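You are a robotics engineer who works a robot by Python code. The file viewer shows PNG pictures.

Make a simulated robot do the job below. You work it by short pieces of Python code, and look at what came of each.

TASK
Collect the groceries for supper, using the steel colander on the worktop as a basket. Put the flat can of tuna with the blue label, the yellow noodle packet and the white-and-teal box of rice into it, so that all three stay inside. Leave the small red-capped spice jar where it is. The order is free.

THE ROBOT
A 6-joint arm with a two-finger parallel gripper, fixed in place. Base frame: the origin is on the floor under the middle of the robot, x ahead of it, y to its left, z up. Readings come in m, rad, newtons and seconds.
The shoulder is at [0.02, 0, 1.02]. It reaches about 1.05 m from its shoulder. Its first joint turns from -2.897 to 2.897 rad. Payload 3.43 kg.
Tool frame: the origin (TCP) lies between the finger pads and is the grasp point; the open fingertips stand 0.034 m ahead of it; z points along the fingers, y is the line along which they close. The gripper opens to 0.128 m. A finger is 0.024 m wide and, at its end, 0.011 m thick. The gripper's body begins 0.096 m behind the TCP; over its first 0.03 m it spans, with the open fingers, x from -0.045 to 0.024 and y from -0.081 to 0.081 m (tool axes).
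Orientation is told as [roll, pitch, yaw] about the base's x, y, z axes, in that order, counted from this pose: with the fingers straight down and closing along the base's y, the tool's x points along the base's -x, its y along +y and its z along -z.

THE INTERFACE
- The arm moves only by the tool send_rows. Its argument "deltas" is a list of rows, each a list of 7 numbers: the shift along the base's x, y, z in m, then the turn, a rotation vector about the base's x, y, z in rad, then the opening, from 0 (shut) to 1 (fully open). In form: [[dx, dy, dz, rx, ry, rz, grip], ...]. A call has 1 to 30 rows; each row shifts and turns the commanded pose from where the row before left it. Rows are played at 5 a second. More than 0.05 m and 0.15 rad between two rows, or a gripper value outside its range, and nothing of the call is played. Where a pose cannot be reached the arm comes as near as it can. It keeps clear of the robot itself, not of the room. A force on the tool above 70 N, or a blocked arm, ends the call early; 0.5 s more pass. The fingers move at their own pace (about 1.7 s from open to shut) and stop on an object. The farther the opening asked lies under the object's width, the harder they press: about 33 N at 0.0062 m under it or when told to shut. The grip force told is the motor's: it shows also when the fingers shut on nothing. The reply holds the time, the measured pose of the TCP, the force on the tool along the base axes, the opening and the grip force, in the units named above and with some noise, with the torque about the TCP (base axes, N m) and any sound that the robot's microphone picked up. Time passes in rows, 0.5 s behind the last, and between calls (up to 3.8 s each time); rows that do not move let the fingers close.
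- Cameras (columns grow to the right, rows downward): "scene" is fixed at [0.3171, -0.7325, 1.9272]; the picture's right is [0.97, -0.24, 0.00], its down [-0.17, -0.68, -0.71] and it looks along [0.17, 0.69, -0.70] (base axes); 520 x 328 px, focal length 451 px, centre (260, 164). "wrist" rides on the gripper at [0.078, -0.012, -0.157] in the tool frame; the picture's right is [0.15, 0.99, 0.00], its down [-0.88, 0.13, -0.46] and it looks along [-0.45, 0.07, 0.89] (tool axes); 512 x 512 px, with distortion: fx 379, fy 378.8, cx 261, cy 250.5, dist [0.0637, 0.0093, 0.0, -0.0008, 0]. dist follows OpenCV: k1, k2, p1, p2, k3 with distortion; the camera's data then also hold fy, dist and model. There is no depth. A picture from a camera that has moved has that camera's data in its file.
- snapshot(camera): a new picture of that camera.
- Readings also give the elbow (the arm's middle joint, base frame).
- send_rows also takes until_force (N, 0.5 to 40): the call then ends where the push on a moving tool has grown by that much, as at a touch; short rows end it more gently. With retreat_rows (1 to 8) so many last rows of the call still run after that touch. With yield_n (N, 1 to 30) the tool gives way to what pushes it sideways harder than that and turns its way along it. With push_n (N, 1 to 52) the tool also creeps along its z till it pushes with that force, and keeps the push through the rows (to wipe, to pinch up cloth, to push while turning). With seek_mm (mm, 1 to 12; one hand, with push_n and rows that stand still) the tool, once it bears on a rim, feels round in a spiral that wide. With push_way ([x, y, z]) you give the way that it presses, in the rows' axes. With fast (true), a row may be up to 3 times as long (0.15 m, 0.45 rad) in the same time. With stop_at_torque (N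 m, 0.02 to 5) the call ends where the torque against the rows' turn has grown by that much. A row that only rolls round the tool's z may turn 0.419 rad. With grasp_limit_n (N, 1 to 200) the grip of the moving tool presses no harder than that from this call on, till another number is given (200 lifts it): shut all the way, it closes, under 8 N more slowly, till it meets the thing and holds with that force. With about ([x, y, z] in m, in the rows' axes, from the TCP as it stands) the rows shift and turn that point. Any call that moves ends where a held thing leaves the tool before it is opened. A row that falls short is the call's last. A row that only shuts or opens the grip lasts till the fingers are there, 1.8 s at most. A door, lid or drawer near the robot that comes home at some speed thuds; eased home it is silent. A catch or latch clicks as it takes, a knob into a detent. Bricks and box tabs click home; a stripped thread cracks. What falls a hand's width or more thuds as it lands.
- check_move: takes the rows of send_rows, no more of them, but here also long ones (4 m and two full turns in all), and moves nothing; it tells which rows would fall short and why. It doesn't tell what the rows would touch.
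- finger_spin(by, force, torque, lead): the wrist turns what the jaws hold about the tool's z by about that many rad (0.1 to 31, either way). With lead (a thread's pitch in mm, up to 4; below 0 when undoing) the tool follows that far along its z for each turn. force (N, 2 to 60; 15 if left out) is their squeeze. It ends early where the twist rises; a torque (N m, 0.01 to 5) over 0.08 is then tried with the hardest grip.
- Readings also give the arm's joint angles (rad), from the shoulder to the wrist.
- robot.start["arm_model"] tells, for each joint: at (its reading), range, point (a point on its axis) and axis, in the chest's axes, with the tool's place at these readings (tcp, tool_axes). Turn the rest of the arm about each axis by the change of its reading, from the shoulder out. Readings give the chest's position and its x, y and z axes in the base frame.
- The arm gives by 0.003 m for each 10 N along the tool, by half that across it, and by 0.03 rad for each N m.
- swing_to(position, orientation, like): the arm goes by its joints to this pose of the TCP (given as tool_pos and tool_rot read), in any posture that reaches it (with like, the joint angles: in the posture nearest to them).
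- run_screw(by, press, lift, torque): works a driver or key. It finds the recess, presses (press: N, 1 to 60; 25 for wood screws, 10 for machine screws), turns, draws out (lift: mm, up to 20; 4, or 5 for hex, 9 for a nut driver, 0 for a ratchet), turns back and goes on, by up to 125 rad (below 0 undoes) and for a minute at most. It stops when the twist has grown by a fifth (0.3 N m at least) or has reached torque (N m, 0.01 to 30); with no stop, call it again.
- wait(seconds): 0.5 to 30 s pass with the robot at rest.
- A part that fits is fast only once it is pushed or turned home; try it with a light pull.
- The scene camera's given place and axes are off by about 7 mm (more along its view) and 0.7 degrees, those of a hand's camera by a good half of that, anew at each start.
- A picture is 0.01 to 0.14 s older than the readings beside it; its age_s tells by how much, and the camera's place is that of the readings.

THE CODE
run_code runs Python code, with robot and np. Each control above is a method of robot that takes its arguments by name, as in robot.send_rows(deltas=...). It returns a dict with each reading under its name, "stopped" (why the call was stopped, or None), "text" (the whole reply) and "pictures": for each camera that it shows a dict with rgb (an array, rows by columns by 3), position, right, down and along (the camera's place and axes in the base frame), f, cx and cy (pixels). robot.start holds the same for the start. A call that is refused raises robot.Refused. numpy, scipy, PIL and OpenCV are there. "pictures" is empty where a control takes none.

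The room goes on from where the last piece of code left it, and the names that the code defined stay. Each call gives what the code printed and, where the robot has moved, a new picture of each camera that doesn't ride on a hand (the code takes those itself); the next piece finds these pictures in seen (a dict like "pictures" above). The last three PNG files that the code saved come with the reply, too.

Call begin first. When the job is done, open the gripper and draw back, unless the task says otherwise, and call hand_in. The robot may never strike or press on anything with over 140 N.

Request:
begin()

```text
The code runs in /workdir/runs/start0.
t: 0.0
tool_pos: [0.3261, 0.3284, 1.2051]
tool_rot: [0.0, 0.0, 0.001]
ft_force: [0.8, 0.4, -0.2]
wrist_torque: [0.0, 0.0, 0.05]
gripper_width: 0.1277
finger_force: 0.1
joint angles: [-0.82, 0.017, 0.0, 1.553, 0.0, 1.571, 0.822]
elbow: [0.0523, 0.0362, 1.4198]
chest position: [0.0001, -0.0007, 1.0176]
chest axes: [[1.0, -0.0002, -0.0002], [0.0002, 1.0, 0.0], [0.0002, 0.0, 1.0]]
at 0 s; pictures: scene
```

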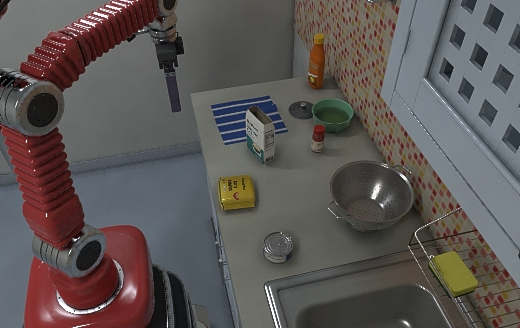

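```python
from PIL import Image
import cv2
print(robot.start.keys())
print(robot.start['arm_model'])
def save(pic,name,scale=2,crop=None):
    im=Image.fromarray(np.asarray(pic['rgb']).astype(np.uint8))
    if crop: im=im.crop(crop)
    im=im.resize((int(im.width*scale),int(im.height*scale)),Image.LANCZOS); im.save(name)
s=robot.snapshot(camera='scene'); 
print(s.keys())
S0=s['pictures']['scene']
print({k:v for k,v in S0.items() if k!='rgb'})
save(S0,'s.png',4,(180,20,480,300))
w=robot.snapshot(camera='wrist')['pictures']['wrist']
print({k:v for k,v in w.items() if k!='rgb'})
save(w,'w.png',2)
```

```text
dict_keys(['stopped', 'text', 't', 'tool_pos', 'tool_rot', 'ft_force', 'wrist_torque', 'gripper_width', 'finger_force', 'joint angles', 'elbow', 'chest position', 'chest axes', 'pictures', 'arm_model'])
{'at': [-0.821, 0.01798, 0.0, 1.55334, -0.00017, 1.5701, 0.82135], 'range': [[-2.86234, 2.86234], [-1.46608, 2.05949], [0.0, 0.0], [0.03491, 2.56563], [-2.86234, 2.86234], [-2.00713, 2.00713], [-3.00197, 3.00197]], 'point': [[0.0198, 0.0, -0.1735], [0.0198, 0.0, 0.0015], [0.0213, 0.0015, 0.121], [0.0519, 0.0345, 0.3991], [0.1395, 0.1286, 0.4391], [0.3256, 0.3284, 0.439], [0.3257, 0.3284, 0.369]], 'axis': [[0.0002, 0.0, -1.0], [-0.7318, 0.6815, -0.0001], [0.0, 0.0, 0.0], [-0.7318, 0.6815, -0.0001], [0.6815, 0.7318, -0.0004], [-0.7318, 0.6815, -0.0002], [0.0003, 0.0, -1.0]], 'slides': [False, False, False, False, False, False, False], 'tcp': [0.3257, 0.3284, 0.188], 'tool_axes': [[-1.0, 0.0004, -0.0003], [0.0004, 1.0, 0.0], [0.0003, 0.0, -1.0]]}
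dict_keys(['stopped', 'text', 'taken', 'pictures'])
{'position': array([ 0.3171, -0.7325,  1.9272]), 'right': array([ 0.9712, -0.2381,  0.    ]), 'down': array([-0.1677, -0.6841, -0.7099]), 'along': array([ 0.169 ,  0.6894, -0.7043]), 'f': 450.6, 'cx': 260.0, 'cy': 164.0, 'age_s': 0.118}
{'position': array([0.2483, 0.3165, 1.3624]), 'right': array([-1.453e-01,  9.894e-01, -8.000e-04]), 'down': array([0.8803, 0.1297, 0.4563]), 'along': array([ 0.4516,  0.0655, -0.8898]), 'f': 379.0, 'cx': 261.0, 'cy': 250.5, 'fy': 378.8, 'dist': array([ 0.0637,  0.0093,  0.    , -0.0008,  0.    ]), 'model': 'radial', 'age_s': 0.101}
at 0 s; pictures: s.png, w.png
```

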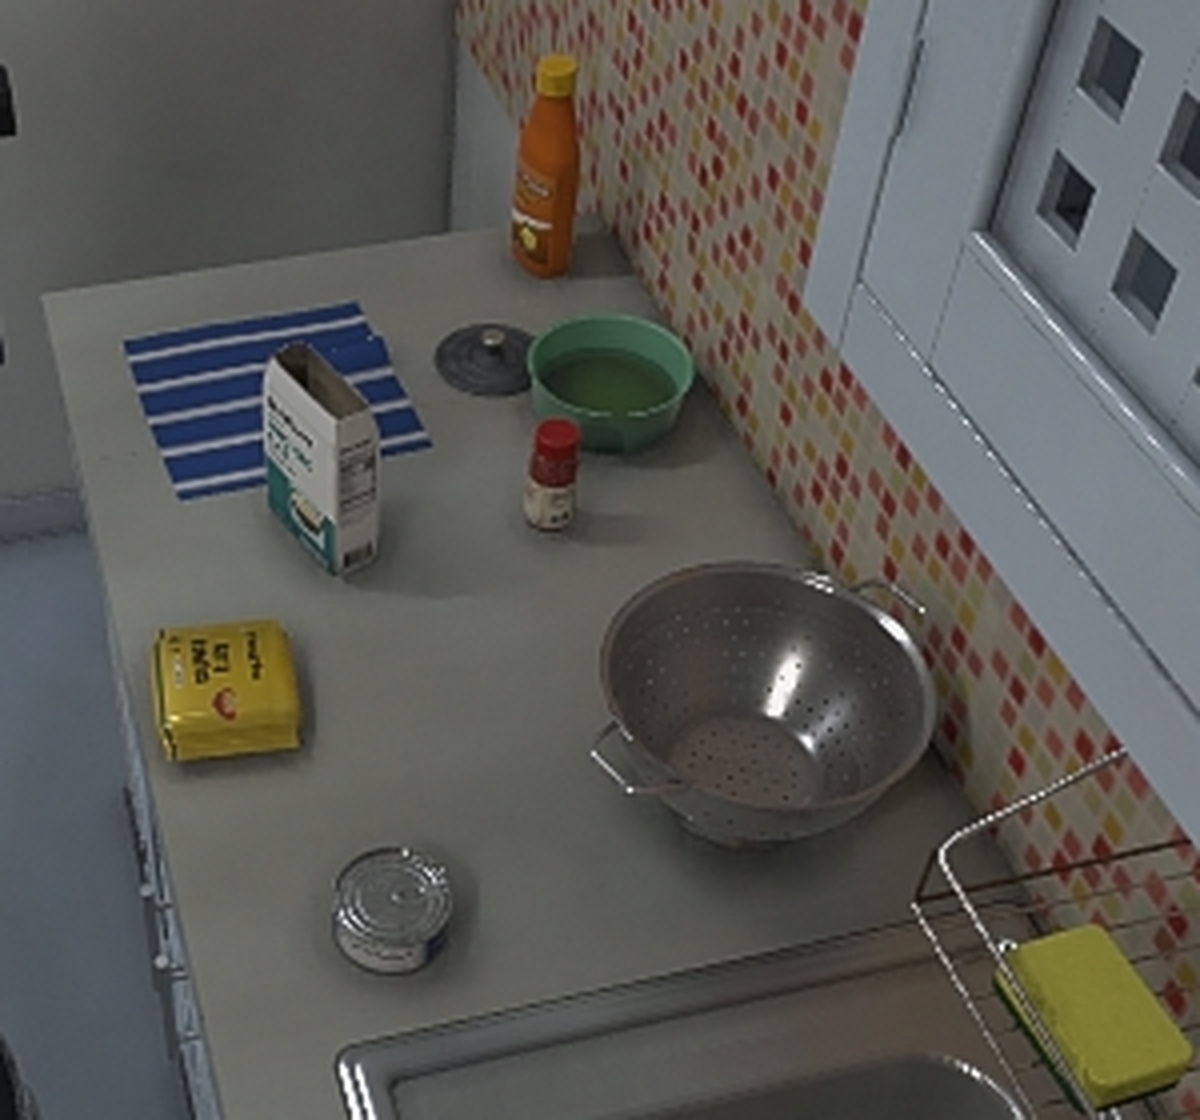

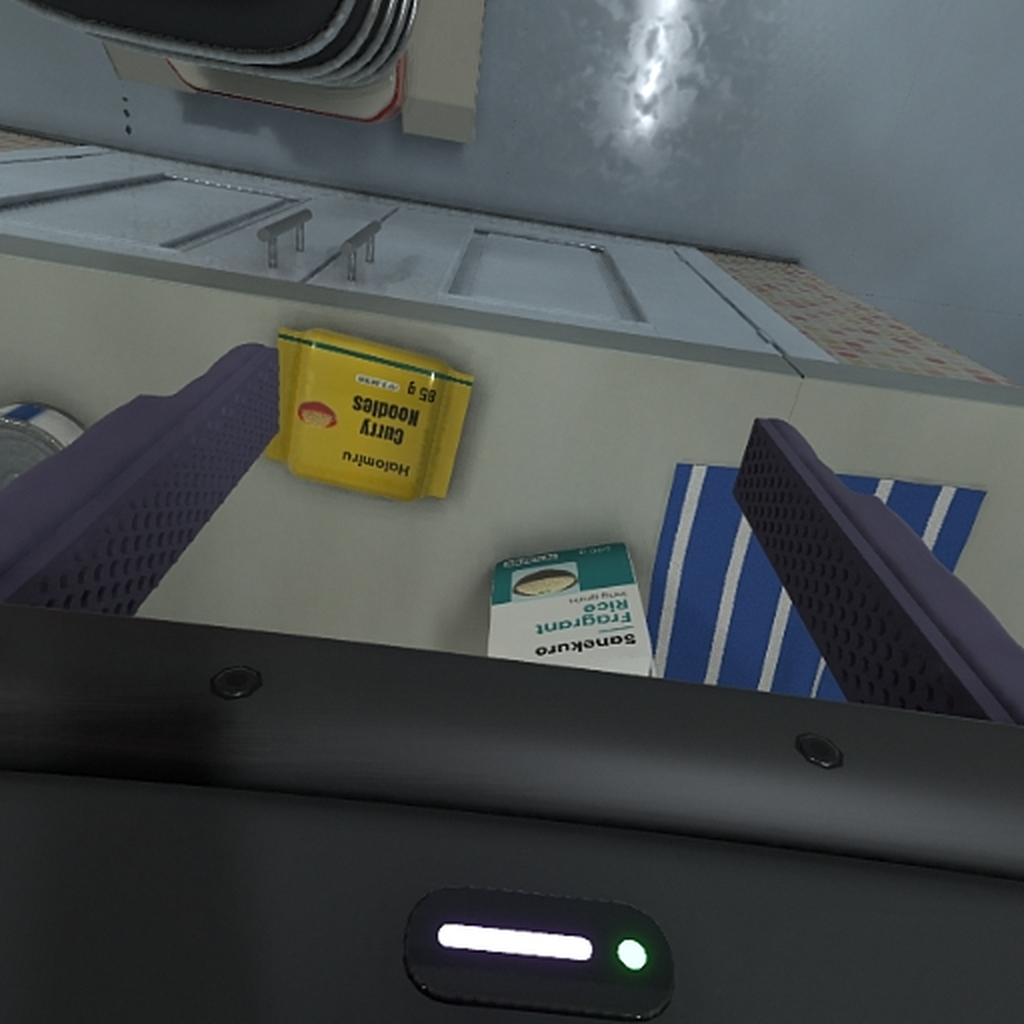

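```python
from scipy.spatial.transform import Rotation as Rot
np.set_printoptions(precision=4,suppress=True)
def ray(p,u,v):
    if 'dist' in p and p['dist'] is not None:
        K=np.array([[p['f'],0,p['cx']],[0,p.get('fy',p['f']),p['cy']],[0,0,1.]])
        x,y=cv2.undistortPoints(np.array([[[u,v]]],float),K,np.array(p['dist'],float))[0,0]
    else:
        x,y=(u-p['cx'])/p['f'],(v-p['cy'])/p['f']
    d=np.array(p['along'])+x*np.array(p['right'])+y*np.array(p['down'])
    return np.array(p['position']),d/np.linalg.norm(d)
def onz(p,u,v,z):
    o,d=ray(p,u,v); return o+d*(z-o[2])/d[2]
def tri(*obs):
    A=np.zeros((3,3));b=np.zeros(3);rs=[]
    for p,u,v in obs:
        o,d=ray(p,u,v);M=np.eye(3)-np.outer(d,d);A+=M;b+=M@o;rs.append((o,M))
    X=np.linalg.solve(A,b);return X,[round(float(np.linalg.norm(M@(X-o))),4) for o,M in rs]
def proj(p,X):
    X=np.atleast_2d(X)-np.array(p['position'])
    c=np.stack([X@p['right'],X@p['down'],X@p['along']],1)
    x,y=c[:,0]/c[:,2],c[:,1]/c[:,2]
    if 'dist' in p:
        k1,k2,p1,p2,k3=p['dist'];r2=x*x+y*y;f=1+k1*r2+k2*r2*r2
        x,y=x*f+2*p1*x*y+p2*(r2+2*x*x),y*f+p1*(r2+2*y*y)+2*p2*x*y
    return np.stack([p['cx']+p['f']*x,p['cy']+p.get('fy',p['f'])*y],1)
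W0=w
sc=lambda u,v:(S0,u/4+180,v/4+20)
print(tri(sc(180,498),(W0,338.5,231.5)))
print(tri(sc(125,342),(W0,493.5,245)))
print(tri(sc(226,703),(W0,158.5,207)))
for n,(u,v,z) in dict(can=(392,895,.93),noodle=(228,685,.93),rice=(340,575,.9),jar=(548,520,.9),colbottom=(745,770,.91),colrim=(768,685,1.02),cab=(805,305,1.4)).items():
    print(n,onz(*sc(u,v),z))
```

```text
(array([0.4775, 0.473 , 0.8224]), [0.0054, 0.0054])
(array([0.468 , 0.7206, 0.8164]), [0.0055, 0.0055])
(array([0.4654, 0.1998, 0.8489]), [0.0041, 0.0041])
can [ 0.5311 -0.0611  0.93  ]
noodle [0.4629 0.1485 0.93  ]
rice [0.5796 0.2702 0.9   ]
jar [0.7644 0.2921 0.9   ]
colbottom [ 0.8122 -0.0034  0.91  ]
colrim [ 0.803  -0.0176  1.02  ]
cab [ 0.719  -0.0901  1.4   ]
at 0 s; pictures: none, as the robot has not moved
```

```python
R0=np.diag([-1.,1,-1])
def Rof(rpy): return Rot.from_euler('xyz',rpy).as_matrix()@R0
ST={'pos':np.array(robot.start['tool_pos']),'R':Rof(robot.start['tool_rot']),'g':1.0,'last':robot.start}
def upd(r,show=True):
    ST['last']=r
    if show: print('t',r['t'],'pos',np.array(r['tool_pos']),'rot',np.array(r['tool_rot']),'F',r['ft_force'],'T',r['wrist_torque'],'w',r['gripper_width'],'ff',r['finger_force'],'stop',r['stopped'])
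    for l in r['text'].split('\n'):
        if any(k in l.lower() for k in ('sound','thud','click','short','heard','micro')): print('  !!',l)
def plan(pos,R,g,step,rstep):
    dp=np.array(pos)-ST['pos']; rv=Rot.from_matrix(R@ST['R'].T).as_rotvec()
    n=int(max(1,np.ceil(np.linalg.norm(dp)/step),np.ceil(np.linalg.norm(rv)/rstep)))
    return [list(map(float,[*(dp/n),*(rv/n),g]))]*n
def move(pos=None,rpy=None,R=None,g=None,step=0.025,rstep=0.1,hold=0,**kw):
    pos=ST['pos'] if pos is None else np.array(pos,float)
    if R is None: R=ST['R'] if rpy is None else Rof(rpy)
    g=ST['g'] if g is None else g
    rows=plan(pos,R,g,step,rstep)+[[0,0,0,0,0,0,g]]*hold
    ST['g']=g
    for i in range(0,len(rows),30):
        r=robot.send_rows(deltas=rows[i:i+30],**kw)
        if r['stopped']: break
    upd(r)
    if r['stopped'] or np.linalg.norm(np.array(r['tool_pos'])-pos)>0.006:
        print('NOT AT AIM:',r['text'])
        ST['pos']=np.array(r['tool_pos']);ST['R']=Rof(r['tool_rot'])
    else:
        ST['pos']=pos;ST['R']=R
    return r
def wsnap(name='w.png',scale=2,crop=(0,0,512,380)):
    p=robot.snapshot(camera='wrist')['pictures']['wrist']; save(p,name,scale,crop); return p
def ssnap(name='s.png',scale=4,crop=(180,20,480,300)):
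    p=robot.snapshot(camera='scene')['pictures']['scene']; save(p,name,scale,crop); return p
r=move([0.42,0.08,1.22],[0,-0.45,0],hold=2)
print(r['text'])
W1=wsnap('w1.png')
```

```text
t 3.5 pos [0.4203 0.0811 1.2204] rot [ 0.    -0.449 -0.004] F [-0.7, -0.1, 0.2] T [-0.02, 0.02, 0.01] w 0.1277 ff 0.1 stop None
t: 3.5
tool_pos: [0.4203, 0.0811, 1.2204]
tool_rot: [0.0, -0.449, -0.004]
ft_force: [-0.7, -0.1, 0.2]
mean force: [0.14, -0.36, -0.1]
wrist_torque: [-0.02, 0.02, 0.01]
gripper_width: 0.1277
finger_force: 0.1
joint angles: [-0.271, -0.351, 0.0, 1.92, -0.129, 1.141, 0.302]
elbow: [-0.077, -0.0267, 1.4088]
joints allow a turn about the tool's z of: [2.618, -3.316]
chest position: [-0.0, -0.0007, 1.0176]
chest axes: [[1.0, -0.0002, -0.0001], [0.0002, 1.0, 0.0], [0.0001, 0.0, 1.0]]
at 4 s; pictures: scene, w1.png
```

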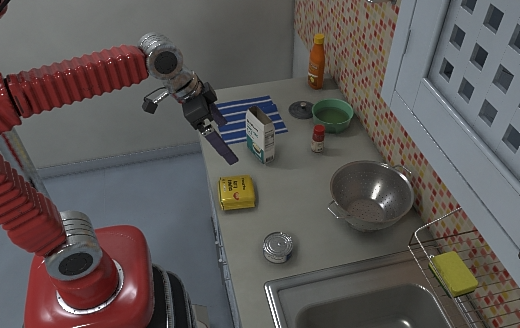

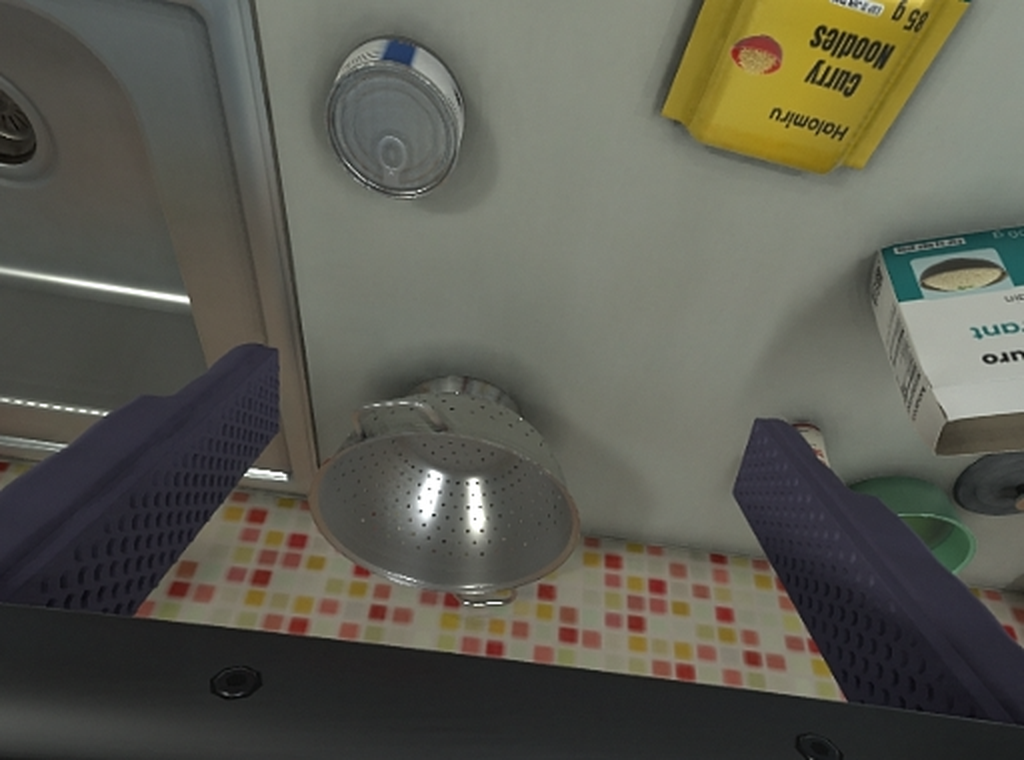

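```python
r=move([0.45,0.08,1.30],[0,-1.25,0],hold=2)
W2=wsnap('w2.png')
```

```text
t 5.7 pos [0.4504 0.0808 1.3006] rot [ 0.017 -1.251 -0.023] F [0.5, 0.8, 0.3] T [0.01, 0.01, -0.01] w 0.1277 ff 0.0 stop None
at 6 s; pictures: scene, w2.png
```

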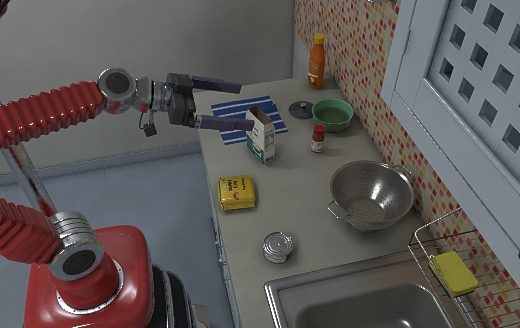

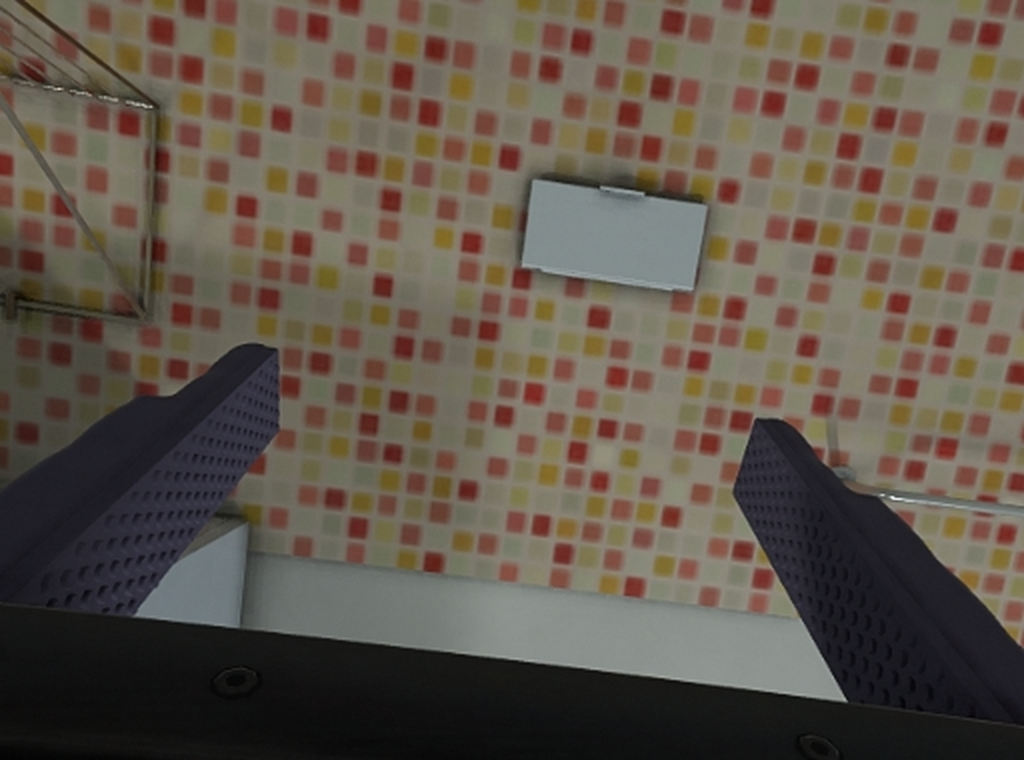

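```python
print('wall',onz(W1,325,272,0.82),onz(W1,480,293,0.82))
def onx(p,u,v,x):
    o,d=ray(p,u,v); return o+d*(x-o[0])/d[0]
print('cab back corner',onx(W2,124,261,1.0),'rack',onx(W2,79,54,1.0),onx(W2,73,160,1.0))
r=move([0.60,0.34,1.22],[0,0,0],hold=2)
W3=wsnap('w3.png')
```

```text
wall [0.9977 0.2795 0.82  ] [1.0012 0.652  0.82  ]
cab back corner [ 1.     -0.1406  1.4393] rack [ 1.     -0.2386  1.0899] [ 1.     -0.2419  1.2664]
t 8.8 pos [0.5963 0.3368 1.2225] rot [ 0.003 -0.016 -0.003] F [-1.2, -0.6, 0.9] T [0.01, -0.05, -0.02] w 0.1277 ff 0.0 stop None
  !! out of reach, approached as far as the arm can: row 13 (row 13: joint 5 at its end (1 is at the shoulder); short by 0.005 m and 0.017 rad)
at 9 s; pictures: scene, w3.png
```

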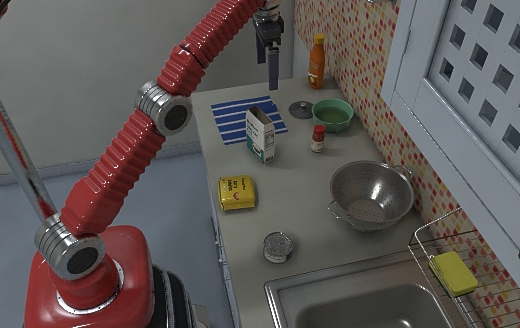

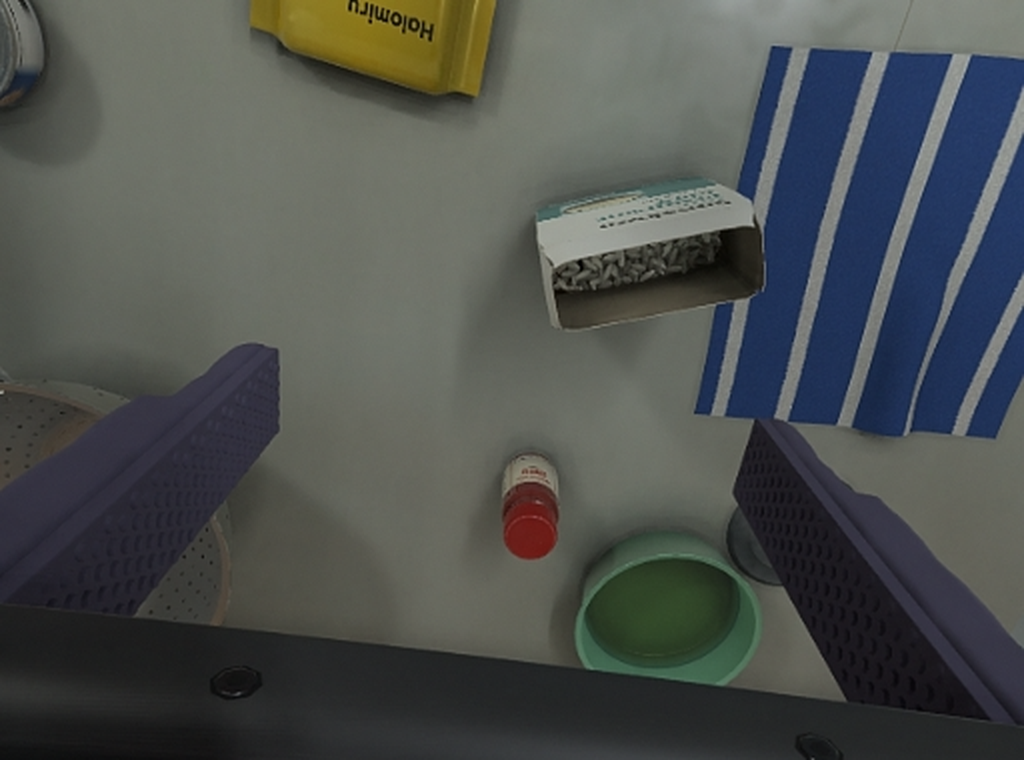

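```python
r=move([0.66,0.30,1.16],[0,-0.05,0],hold=2)
W4=wsnap('w4.png')
r=move([0.74,0.07,1.16],[0,-0.25,0],hold=2)
W5=wsnap('w5.png')
print(r['joint angles'])
```

```text
t 10.1 pos [0.6564 0.2952 1.1597] rot [ 0.002 -0.068 -0.004] F [0.6, 0.0, 0.8] T [0.02, 0.02, 0.03] w 0.1277 ff 0.1 stop None
NOT AT AIM: t: 10.1
tool_pos: [0.6564, 0.2952, 1.1597]
tool_rot: [0.002, -0.068, -0.004]
ft_force: [0.6, 0.0, 0.8]
mean force: [0.4, 0.15, -0.44]
wrist_torque: [0.02, 0.02, 0.03]
gripper_width: 0.1277
finger_force: 0.1
joint angles: [-0.445, 0.766, 0.0, 0.569, -0.026, 1.744, 0.442]
elbow: [0.294, 0.1332, 1.2805]
joints allow a turn about the tool's z of: [2.443, -3.316]
chest position: [0.0002, -0.0007, 1.0176]
chest axes: [[1.0, -0.0001, -0.0003], [0.0001, 1.0, 0.0], [0.0003, 0.0, 1.0]]
t 12.7 pos [0.7414 0.0706 1.1617] rot [ 0.    -0.249  0.006] F [-0.1, 0.3, -0.8] T [-0.02, 0.01, -0.03] w 0.1277 ff 0.1 stop None
[-0.106, 0.635, 0.0, 0.812, -0.024, 1.449, 0.101]
at 13 s; pictures: scene, w4.png, w5.png
```

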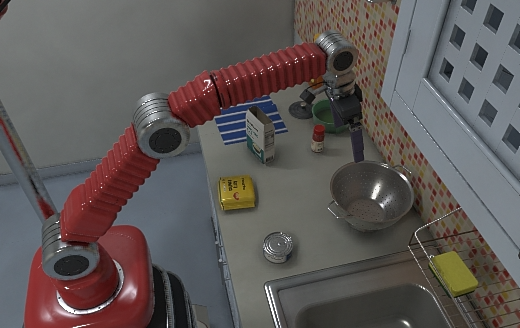

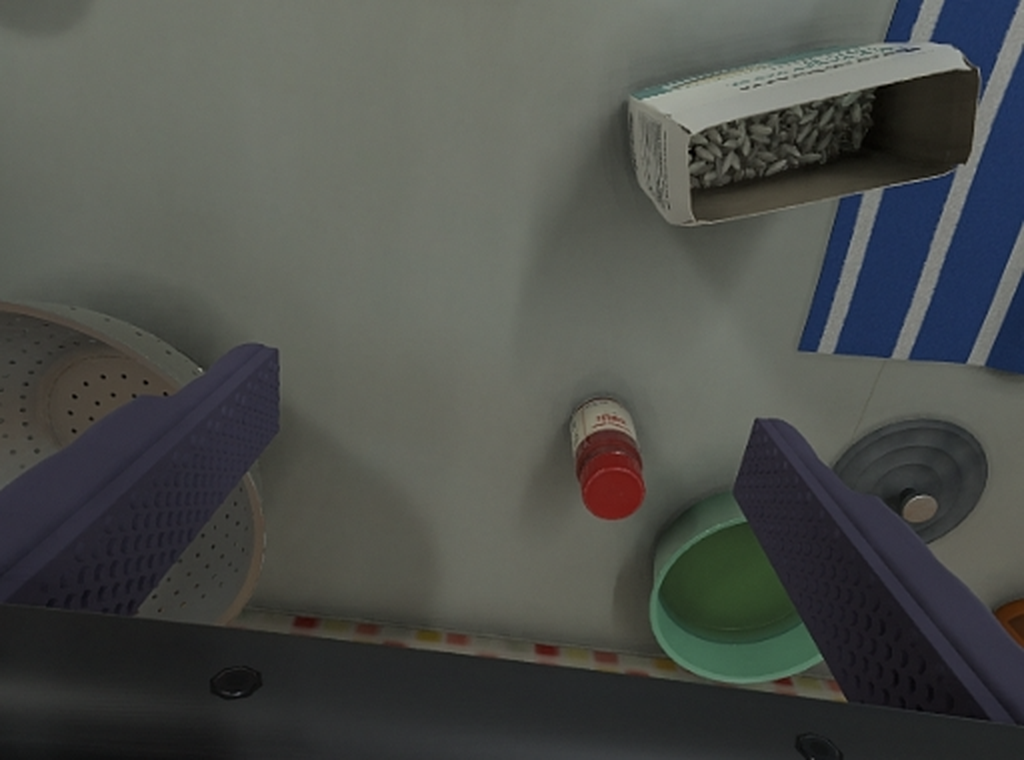

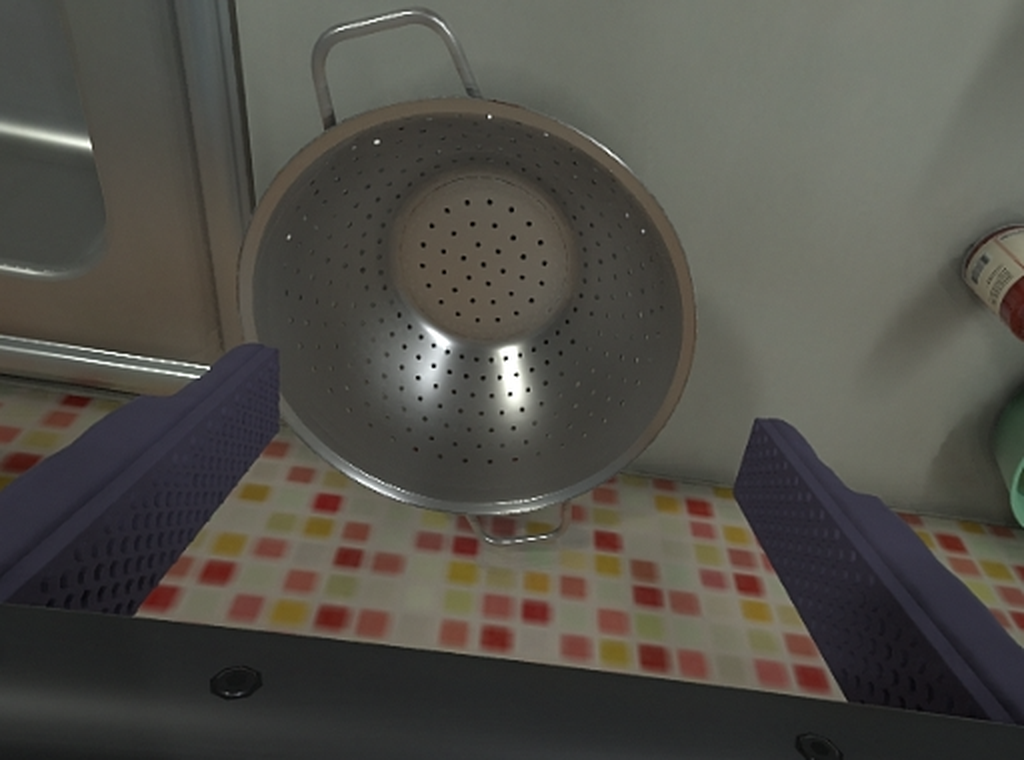

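```python
from scipy.optimize import least_squares
def fitcircle(obs,x0,fixz=None):
    def res(x):
        z=x[2] if fixz is None else fixz
        out=[]
        for p,pts in obs:
            for u,v in pts:
                X=onz(p,u,v,z); out.append(np.hypot(X[0]-x[0],X[1]-x[1])-x[3])
        return np.array(out)
    s=least_squares(res,x0); return s.x,np.round(s.fun,4)
h=lambda L:[(u/2,v/2) for u,v in L]
hs=lambda L:[(u/4+180,v/4+20) for u,v in L]
rim5=h([(238,285),(260,205),(330,126),(400,102),(460,97),(550,119),(640,180),(685,255),(696,320),(680,400),(620,470),(550,505),(480,514),(400,502),(320,455)])
rim1=h([(310,495),(340,448),(420,430),(500,445),(560,485),(581,530),(550,573),(470,592),(400,583),(340,545)])
rimS=hs([(601,668),(640,595),(740,562),(850,590),(915,640),(936,700),(890,775),(780,810),(680,780),(620,725)])
print('rim',fitcircle([(W5,rim5),(W1,rim1)],[.83,.05,.95,.11]))
print('rim',fitcircle([(W5,rim5),(W1,rim1),(S0,rimS)],[.83,.05,.95,.11]))
bot5=h([(400,255),(425,198),(482,176),(545,200),(568,258),(545,315),(485,338),(425,315)])
for z in (.83,.84,.85): print('bot',z,fitcircle([(W5,bot5)],[.83,.05,.84,.05],fixz=z)[0])
# box top corners
print('jar top',tri((W3,530/2,536/2),(W4,612/2,492/2)))
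print('cloth',tri((W3,695/2,412/2),(W4,799/2,350/2),sc(432,446)))
print('cloth2',tri((W3,772/2,46/2),(W0,338.5,231.5)))
print('box top near right',tri((W3,553/2,268/2),(W4,691/2,134/2),(W1,947/2,421/2)))
print('box top far right',tri((W3,562/2,329/2),(W4,694/2,224/2),(W1,936/2,452/2)))
print('box top near left',tri((W3,757/2,226/2),(W4,974/2,69/2)))
print('box top far left',tri((W3,762/2,292/2),(W4,966/2,163/2)))
print('box bottom near right',tri((W1,879/2,250/2),(W0,497/2,562/2),(W3,537/2,212/2)))
print('box bottom near left',tri((W0,625/2,543/2),(W3,708/2,179/2)))
save(W4,'a.png',5,(300,0,512,130)); save(S0,'b.png',10,(230,95,295,175))
```

```text
rim (array([0.8328, 0.0482, 0.9424, 0.1178]), array([-0.0009, -0.0012,  0.0007, -0.0002, -0.    , -0.0006,  0.0002,
        0.0002,  0.0001,  0.0011, -0.0001,  0.    , -0.0004,  0.0009,
       -0.0011,  0.0011,  0.0035,  0.0018, -0.0007, -0.0034, -0.0002,
        0.0005,  0.0005,  0.0031, -0.005 ]))
rim (array([0.8392, 0.0493, 0.9396, 0.1197]), array([ 0.0001,  0.0013,  0.0044,  0.0038,  0.0039,  0.0028,  0.0025,
        0.001 , -0.0005, -0.0015, -0.0047, -0.0056, -0.0062, -0.0042,
       -0.0046,  0.0018,  0.0051,  0.0034,  0.0002, -0.0039, -0.0022,
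       -0.0028, -0.0031,  0.0004, -0.0061, -0.0057, -0.0021,  0.0078,
        0.0109,  0.0135,  0.0086, -0.0034, -0.0027, -0.0054, -0.0067]))
bot 0.83 [0.8361 0.0492 0.8446 0.0535]
bot 0.84 [0.8316 0.0494 0.84   0.0524]
bot 0.85 [0.8271 0.0496 0.8401 0.0512]
jar top (array([0.7931, 0.3702, 0.9092]), [0.0014, 0.0014])
cloth (array([0.7183, 0.4887, 0.8237]), [0.0056, 0.0009, 0.0063])
cloth2 (array([0.4739, 0.4731, 0.8178]), [0.001, 0.001])
box top near right (array([0.5916, 0.3496, 0.988 ]), [0.0017, 0.0012, 0.0027])
box top far right (array([0.6221, 0.3602, 0.9853]), [0.0018, 0.0013, 0.0016])
box top near left (array([0.5584, 0.4457, 0.9859]), [0.001, 0.001])
box top far left (array([0.5877, 0.4567, 0.9875]), [0.0006, 0.0006])
box bottom near right (array([0.5892, 0.3439, 0.8149]), [0.0038, 0.0022, 0.0017])
box bottom near left (array([0.5509, 0.4509, 0.8188]), [0.0042, 0.0042])
at 13 s; pictures: a.png, b.png
```

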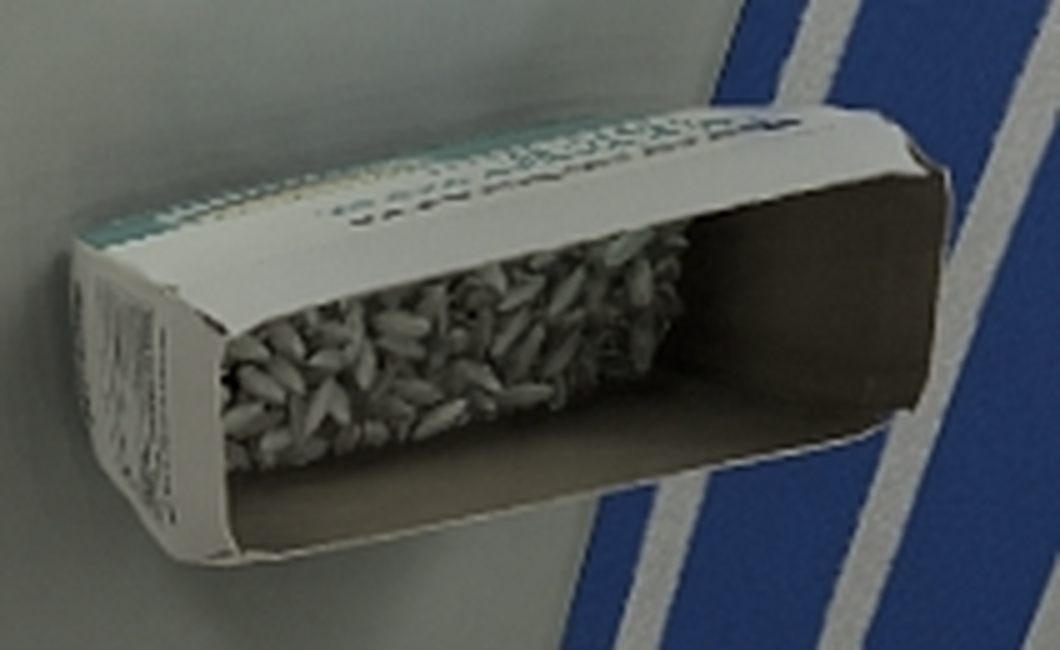

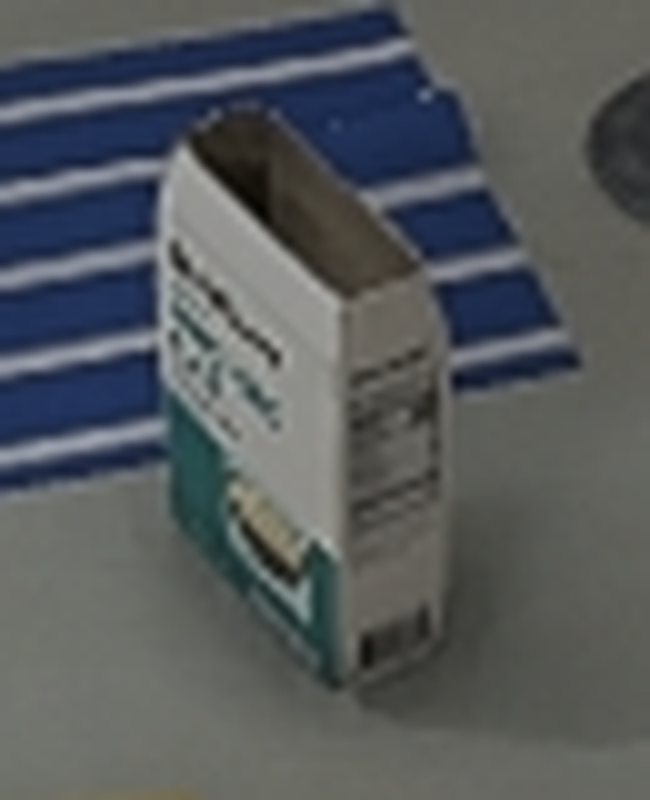

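```python
def sync(r=None):
    r=r or ST['last']; ST['pos']=np.array(r['tool_pos']);ST['R']=Rof(r['tool_rot'])
def move(pos=None,rpy=None,R=None,g=None,step=0.025,rstep=0.1,hold=0,**kw):
    pos=ST['pos'] if pos is None else np.array(pos,float)
    if R is None: R=ST['R'] if rpy is None else Rof(rpy)
    g=ST['g'] if g is None else g
    rows=plan(pos,R,g,step,rstep)+[[0,0,0,0,0,0,g]]*hold
    ST['g']=g
    for i in range(0,len(rows),30):
        r=robot.send_rows(deltas=rows[i:i+30],**kw)
        if r['stopped'] or 'out of reach' in r['text']: break
    upd(r)
    if r['stopped'] or 'out of reach' in r['text'] or np.linalg.norm(np.array(r['tool_pos'])-pos)>0.006:
        print('NOT AT AIM'); sync(r)
    else:
        ST['pos']=pos;ST['R']=R
    return r
sync()
r=move([0.54,0.03,1.08],[0,0,0],hold=2)
W6=wsnap('w6.png')
r=move([0.46,0.19,1.08],[0,0,0],hold=2)
W7=wsnap('w7.png')
save(W1,'a.png',6,(145,175,305,315))
```

```text
t 15.0 pos [0.5401 0.0307 1.0801] rot [ 0.001 -0.004 -0.001] F [-0.2, 0.6, 0.5] T [0.0, 0.03, 0.0] w 0.1277 ff 0.0 stop None
t 17.1 pos [0.4584 0.1902 1.0793] rot [-0.002 -0.003 -0.001] F [0.6, 0.3, 0.8] T [0.01, 0.01, 0.01] w 0.1277 ff 0.0 stop None
at 17 s; pictures: scene, w6.png, w7.png, a.png
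```

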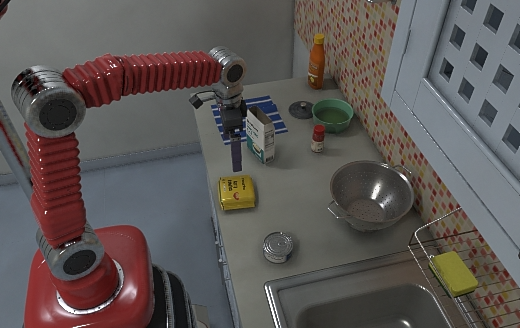

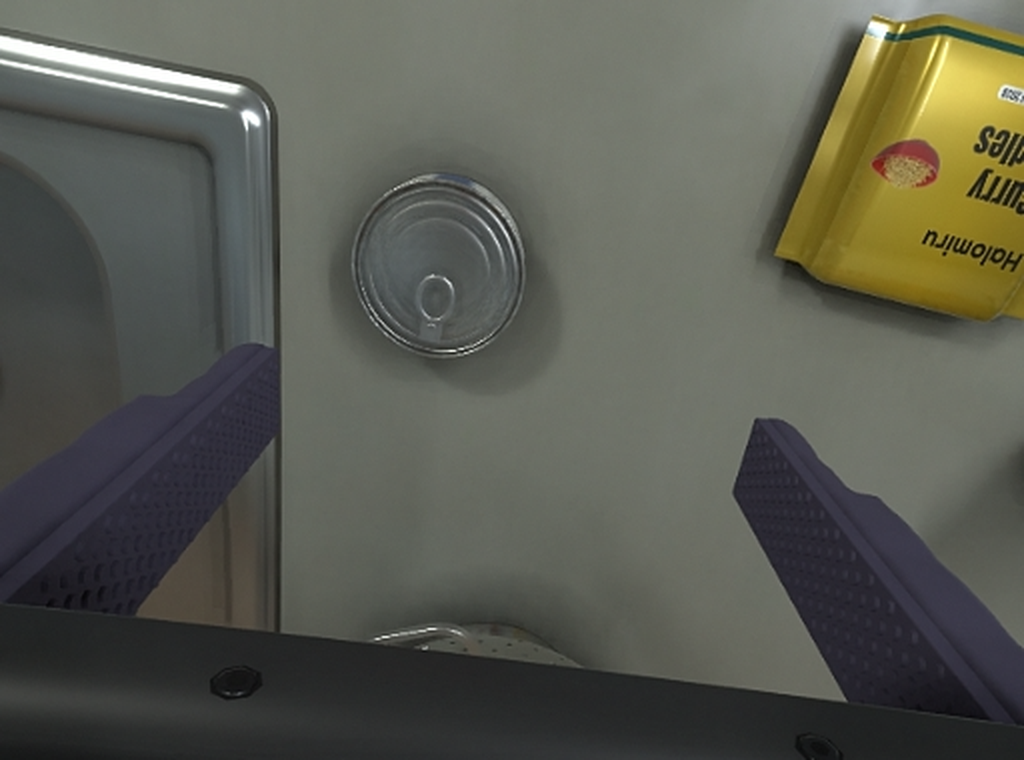

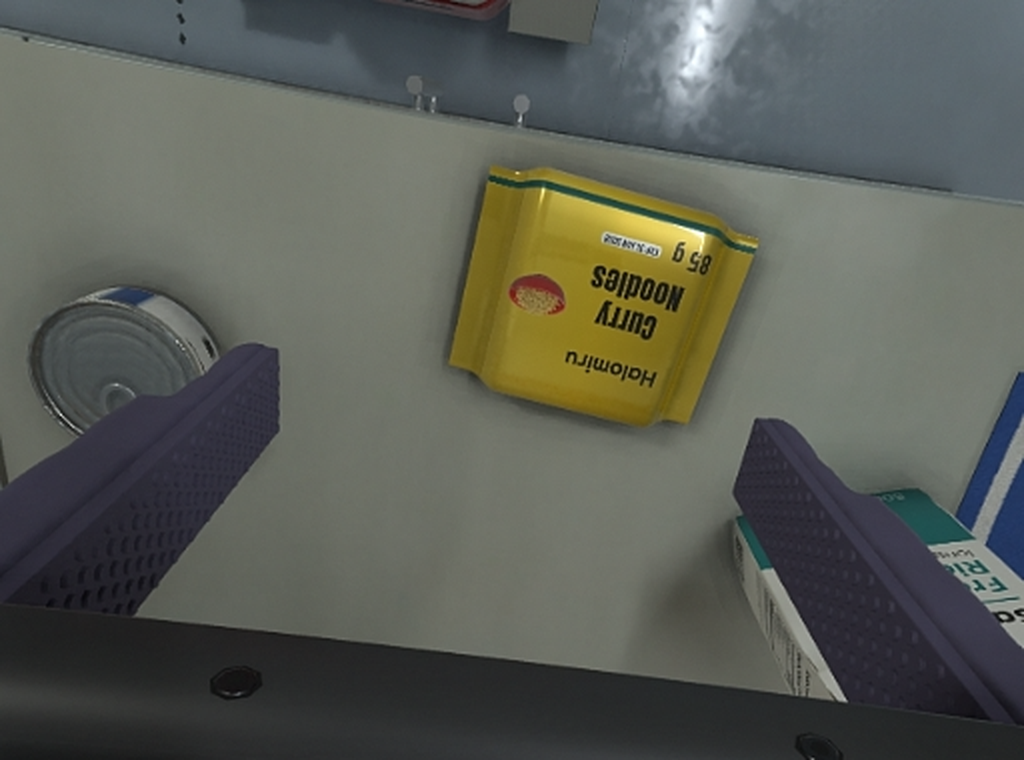

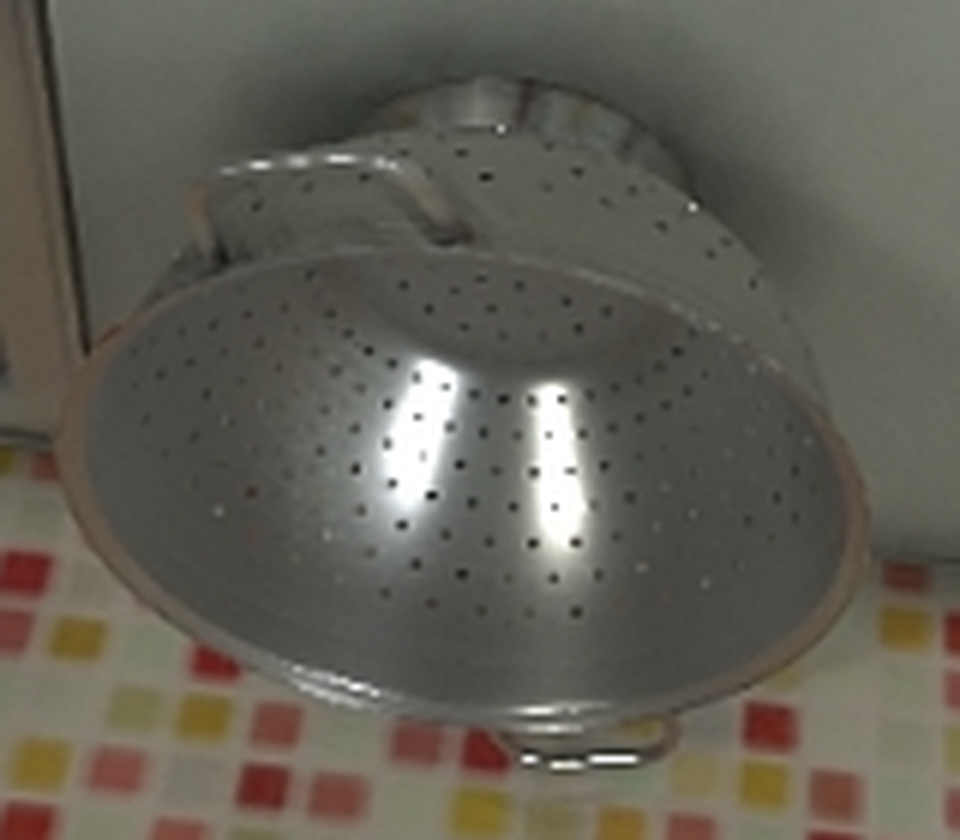

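```python
can6=h([(352,265),(375,210),(440,181),(500,207),(526,265),(505,328),(445,358),(380,330)])
can7=h([(29,355),(50,318),(100,302),(160,318),(200,355),(45,405)])
can1=h([(327,120),(345,77),(385,61),(435,82),(460,135),(442,180),(400,197),(350,175)])
print('can',fitcircle([(W6,can6),(W7,can7),(W1,can1)],[.55,0,.86,.04]))
print('ring',tri((W6,436/2,297/2),(W1,392/2,155/2),(W7,116/2,397/2)))
print('n logo',tri((W7,537/2,295/2),(W6,906/2,164/2),(W1,757/2,54/2),(W0,158.5,207)))
print('n c near right',tri((W7,491/2,167/2),(W6,874/2,15/2),(W0,279/2,328/2)))
print('n c far right',tri((W7,449/2,364/2),(W6,776/2,256/2),(W1,664/2,115/2),(W3,250/2,26/2)))
print('n c far left',tri((W7,689/2,423/2),(W1,864/2,168/2),(W3,478/2,97/2),(W0,446/2,498/2)))
print('n c near left',tri((W7,759/2,237/2),(W0,475/2,375/2)))
for u,v in [(545,168),(700,212),(500,392),(645,427)]: print('body',onz(W7,u/2,v/2,0.838))
print('edge',onz(W7,150,48,.82),onz(W7,400,86,.82),'sink',onz(W6,140,200,.82))
# wall profile from the silhouette: min radius about the axis, for each height
C=np.array([0.833,0.0485])
sil=[(145+u/6,175+v/6) for u,v in [(500,130),(600,155),(695,208),(760,280),(810,360),(840,420),(400,133),(330,150),(190,245),(140,310)]]
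for z in np.arange(.84,.945,.01):
    print(round(z,3),round(min(np.linalg.norm(onz(W1,u,v,z)[:2]-C) for u,v in sil[:6]),4),round(min(np.linalg.norm(onz(W1,u,v,z)[:2]-C) for u,v in sil[6:]),4))
foot=[(145+u/6,175+v/6) for u,v in [(350,132),(420,88),(500,76),(600,98),(670,150),(697,200)]]
print('foot',fitcircle([(W1,foot)],[.83,.05,.82,.05],fixz=.82))
o,d=ray(W4,434,74)
for z in (.84,.86,.88,.9,.92): print('rice level',z,onz(W4,434,74,z))
```

```text
can (array([ 0.5407, -0.0102,  0.8517,  0.0425]), array([ 0.0009, -0.0002,  0.0005,  0.001 , -0.0003, -0.0024, -0.0017,
       -0.0007,  0.0002, -0.0005,  0.0001,  0.0029,  0.0048, -0.001 ,
        0.0003, -0.0025, -0.0024, -0.0017, -0.0017, -0.0015,  0.0021,
        0.0038]))
ring (array([ 0.5486, -0.0108,  0.8587]), [0.0006, 0.0035, 0.004])
n logo (array([0.4635, 0.1974, 0.8466]), [0.0004, 0.0014, 0.0032, 0.0017])
n c near right (array([0.4088, 0.1673, 0.8303]), [0.001, 0.0007, 0.0005])
n c far right (array([0.5113, 0.1572, 0.8307]), [0.0015, 0.0008, 0.0025, 0.0018])
n c far left (array([0.5263, 0.296 , 0.8288]), [0.0009, 0.0027, 0.0015, 0.001])
n c near left (array([0.4234, 0.3068, 0.8243]), [0.0002, 0.0002])
body [0.4059 0.1927 0.838 ]
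body [0.4146 0.2707 0.838 ]
body [0.5194 0.1858 0.838 ]
body [0.5281 0.269  0.838 ]
edge [0.3944 0.0734 0.82  ] [0.3918 0.3189 0.82  ] sink [ 0.6297 -0.0973  0.82  ]
0.84 0.0577 0.0627
0.85 0.0671 0.0706
0.86 0.0767 0.079
0.87 0.0852 0.0878
0.88 0.0903 0.096
0.89 0.0961 0.1009
0.9 0.1007 0.1043
0.91 0.1047 0.1076
0.92 0.1091 0.1097
0.93 0.1126 0.1132
0.94 0.1173 0.1179
foot (array([0.8321, 0.0473, 0.8189, 0.06  ]), array([ 0.0002, -0.0005,  0.    ,  0.0004, -0.0002, -0.    ]))
rice level 0.84 [0.596  0.4799 0.84  ]
rice level 0.86 [0.5949 0.4716 0.86  ]
rice level 0.88 [0.5937 0.4633 0.88  ]
rice level 0.9 [0.5926 0.455  0.9   ]
rice level 0.92 [0.5914 0.4467 0.92  ]
at 17 s; pictures: none, as the robot has not moved
```

```python
def chk(*poses):
    p,R=ST['pos'],ST['R'];rows=[]
    for q,Rq in poses:
        rows.append([*map(float,np.array(q)-p),*map(float,Rot.from_matrix(Rq@R.T).as_rotvec()),ST['g']]);p,R=np.array(q,float),Rq
    print(robot.check_move(deltas=rows)['text'])
Rb=Rof([0,-0.44,1.908]); Pb=np.array([0.590,0.403,0.940])
Rbp=Rof([0,-0.44,0.0])
pre=Pb-0.13*Rb[:,2]
print(pre)
chk(([0.5,0.25,1.12],ST['R']),(pre+[0,0,.05],Rb),(pre,Rb),(Pb,Rb),(Pb+[0,0,.16],Rb),([0.70,0.2,1.10],Rof([0,-.44,.9])),([0.833,0.0485,1.10],Rbp),([0.833,0.0485,0.96],Rbp))
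# finger check of the wrist camera
P=np.array(ST['last']['tool_pos']);R=Rof(ST['last']['tool_rot'])
print(2*proj(W7,[P+R@np.array(a) for a in [(0.012,-.064,.034),(-0.012,-.064,.034),(0.012,.064,.034),(-0.012,.064,.034)]]))
```

```text
[0.6083 0.3507 1.0576]
every row is in reach
[[283.453  357.2486]
 [283.5666 443.1831]
 [767.4684 424.9185]
 [742.3908 503.756 ]]
at 17 s; pictures: scene
```

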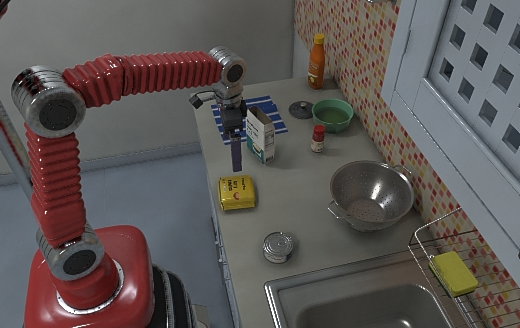

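```python
r=move([0.5,0.25,1.13])
r=move(pre+[0,0,.03],R=Rb,hold=2)
W8=wsnap('w8.png')
def box_pts(c,yaw,L,T,z0,z1):
    a=np.array([np.cos(yaw),np.sin(yaw),0]);b=np.array([-a[1],a[0],0])
    return np.array([np.array([c[0],c[1],z])+sa*L/2*a+sb*T/2*b for z in (z0,z1) for sa,sb in((1,1),(1,-1),(-1,-1),(-1,1))])
print(2*proj(W8,[[0.5916,0.3496,0.988],[0.6221,0.3602,0.9853],[0.5584,0.4457,0.9859],[0.5877,0.4567,0.9875]]))
```

```text
t 18.5 pos [0.4989 0.2506 1.1304] rot [-0.001 -0.001 -0.001] F [0.0, -0.9, -1.2] T [0.0, -0.01, -0.01] w 0.1277 ff 0.0 stop None
t 22.9 pos [0.6071 0.3499 1.0876] rot [-0.002 -0.442  1.911] F [0.3, 0.6, 0.1] T [-0.04, -0.02, 0.02] w 0.1277 ff 0.0 stop None
[[587.0093 265.3768]
 [486.5807 244.1579]
 [537.7804 465.4466]
 [464.1649 459.3156]]
at 23 s; pictures: scene, w8.png
```

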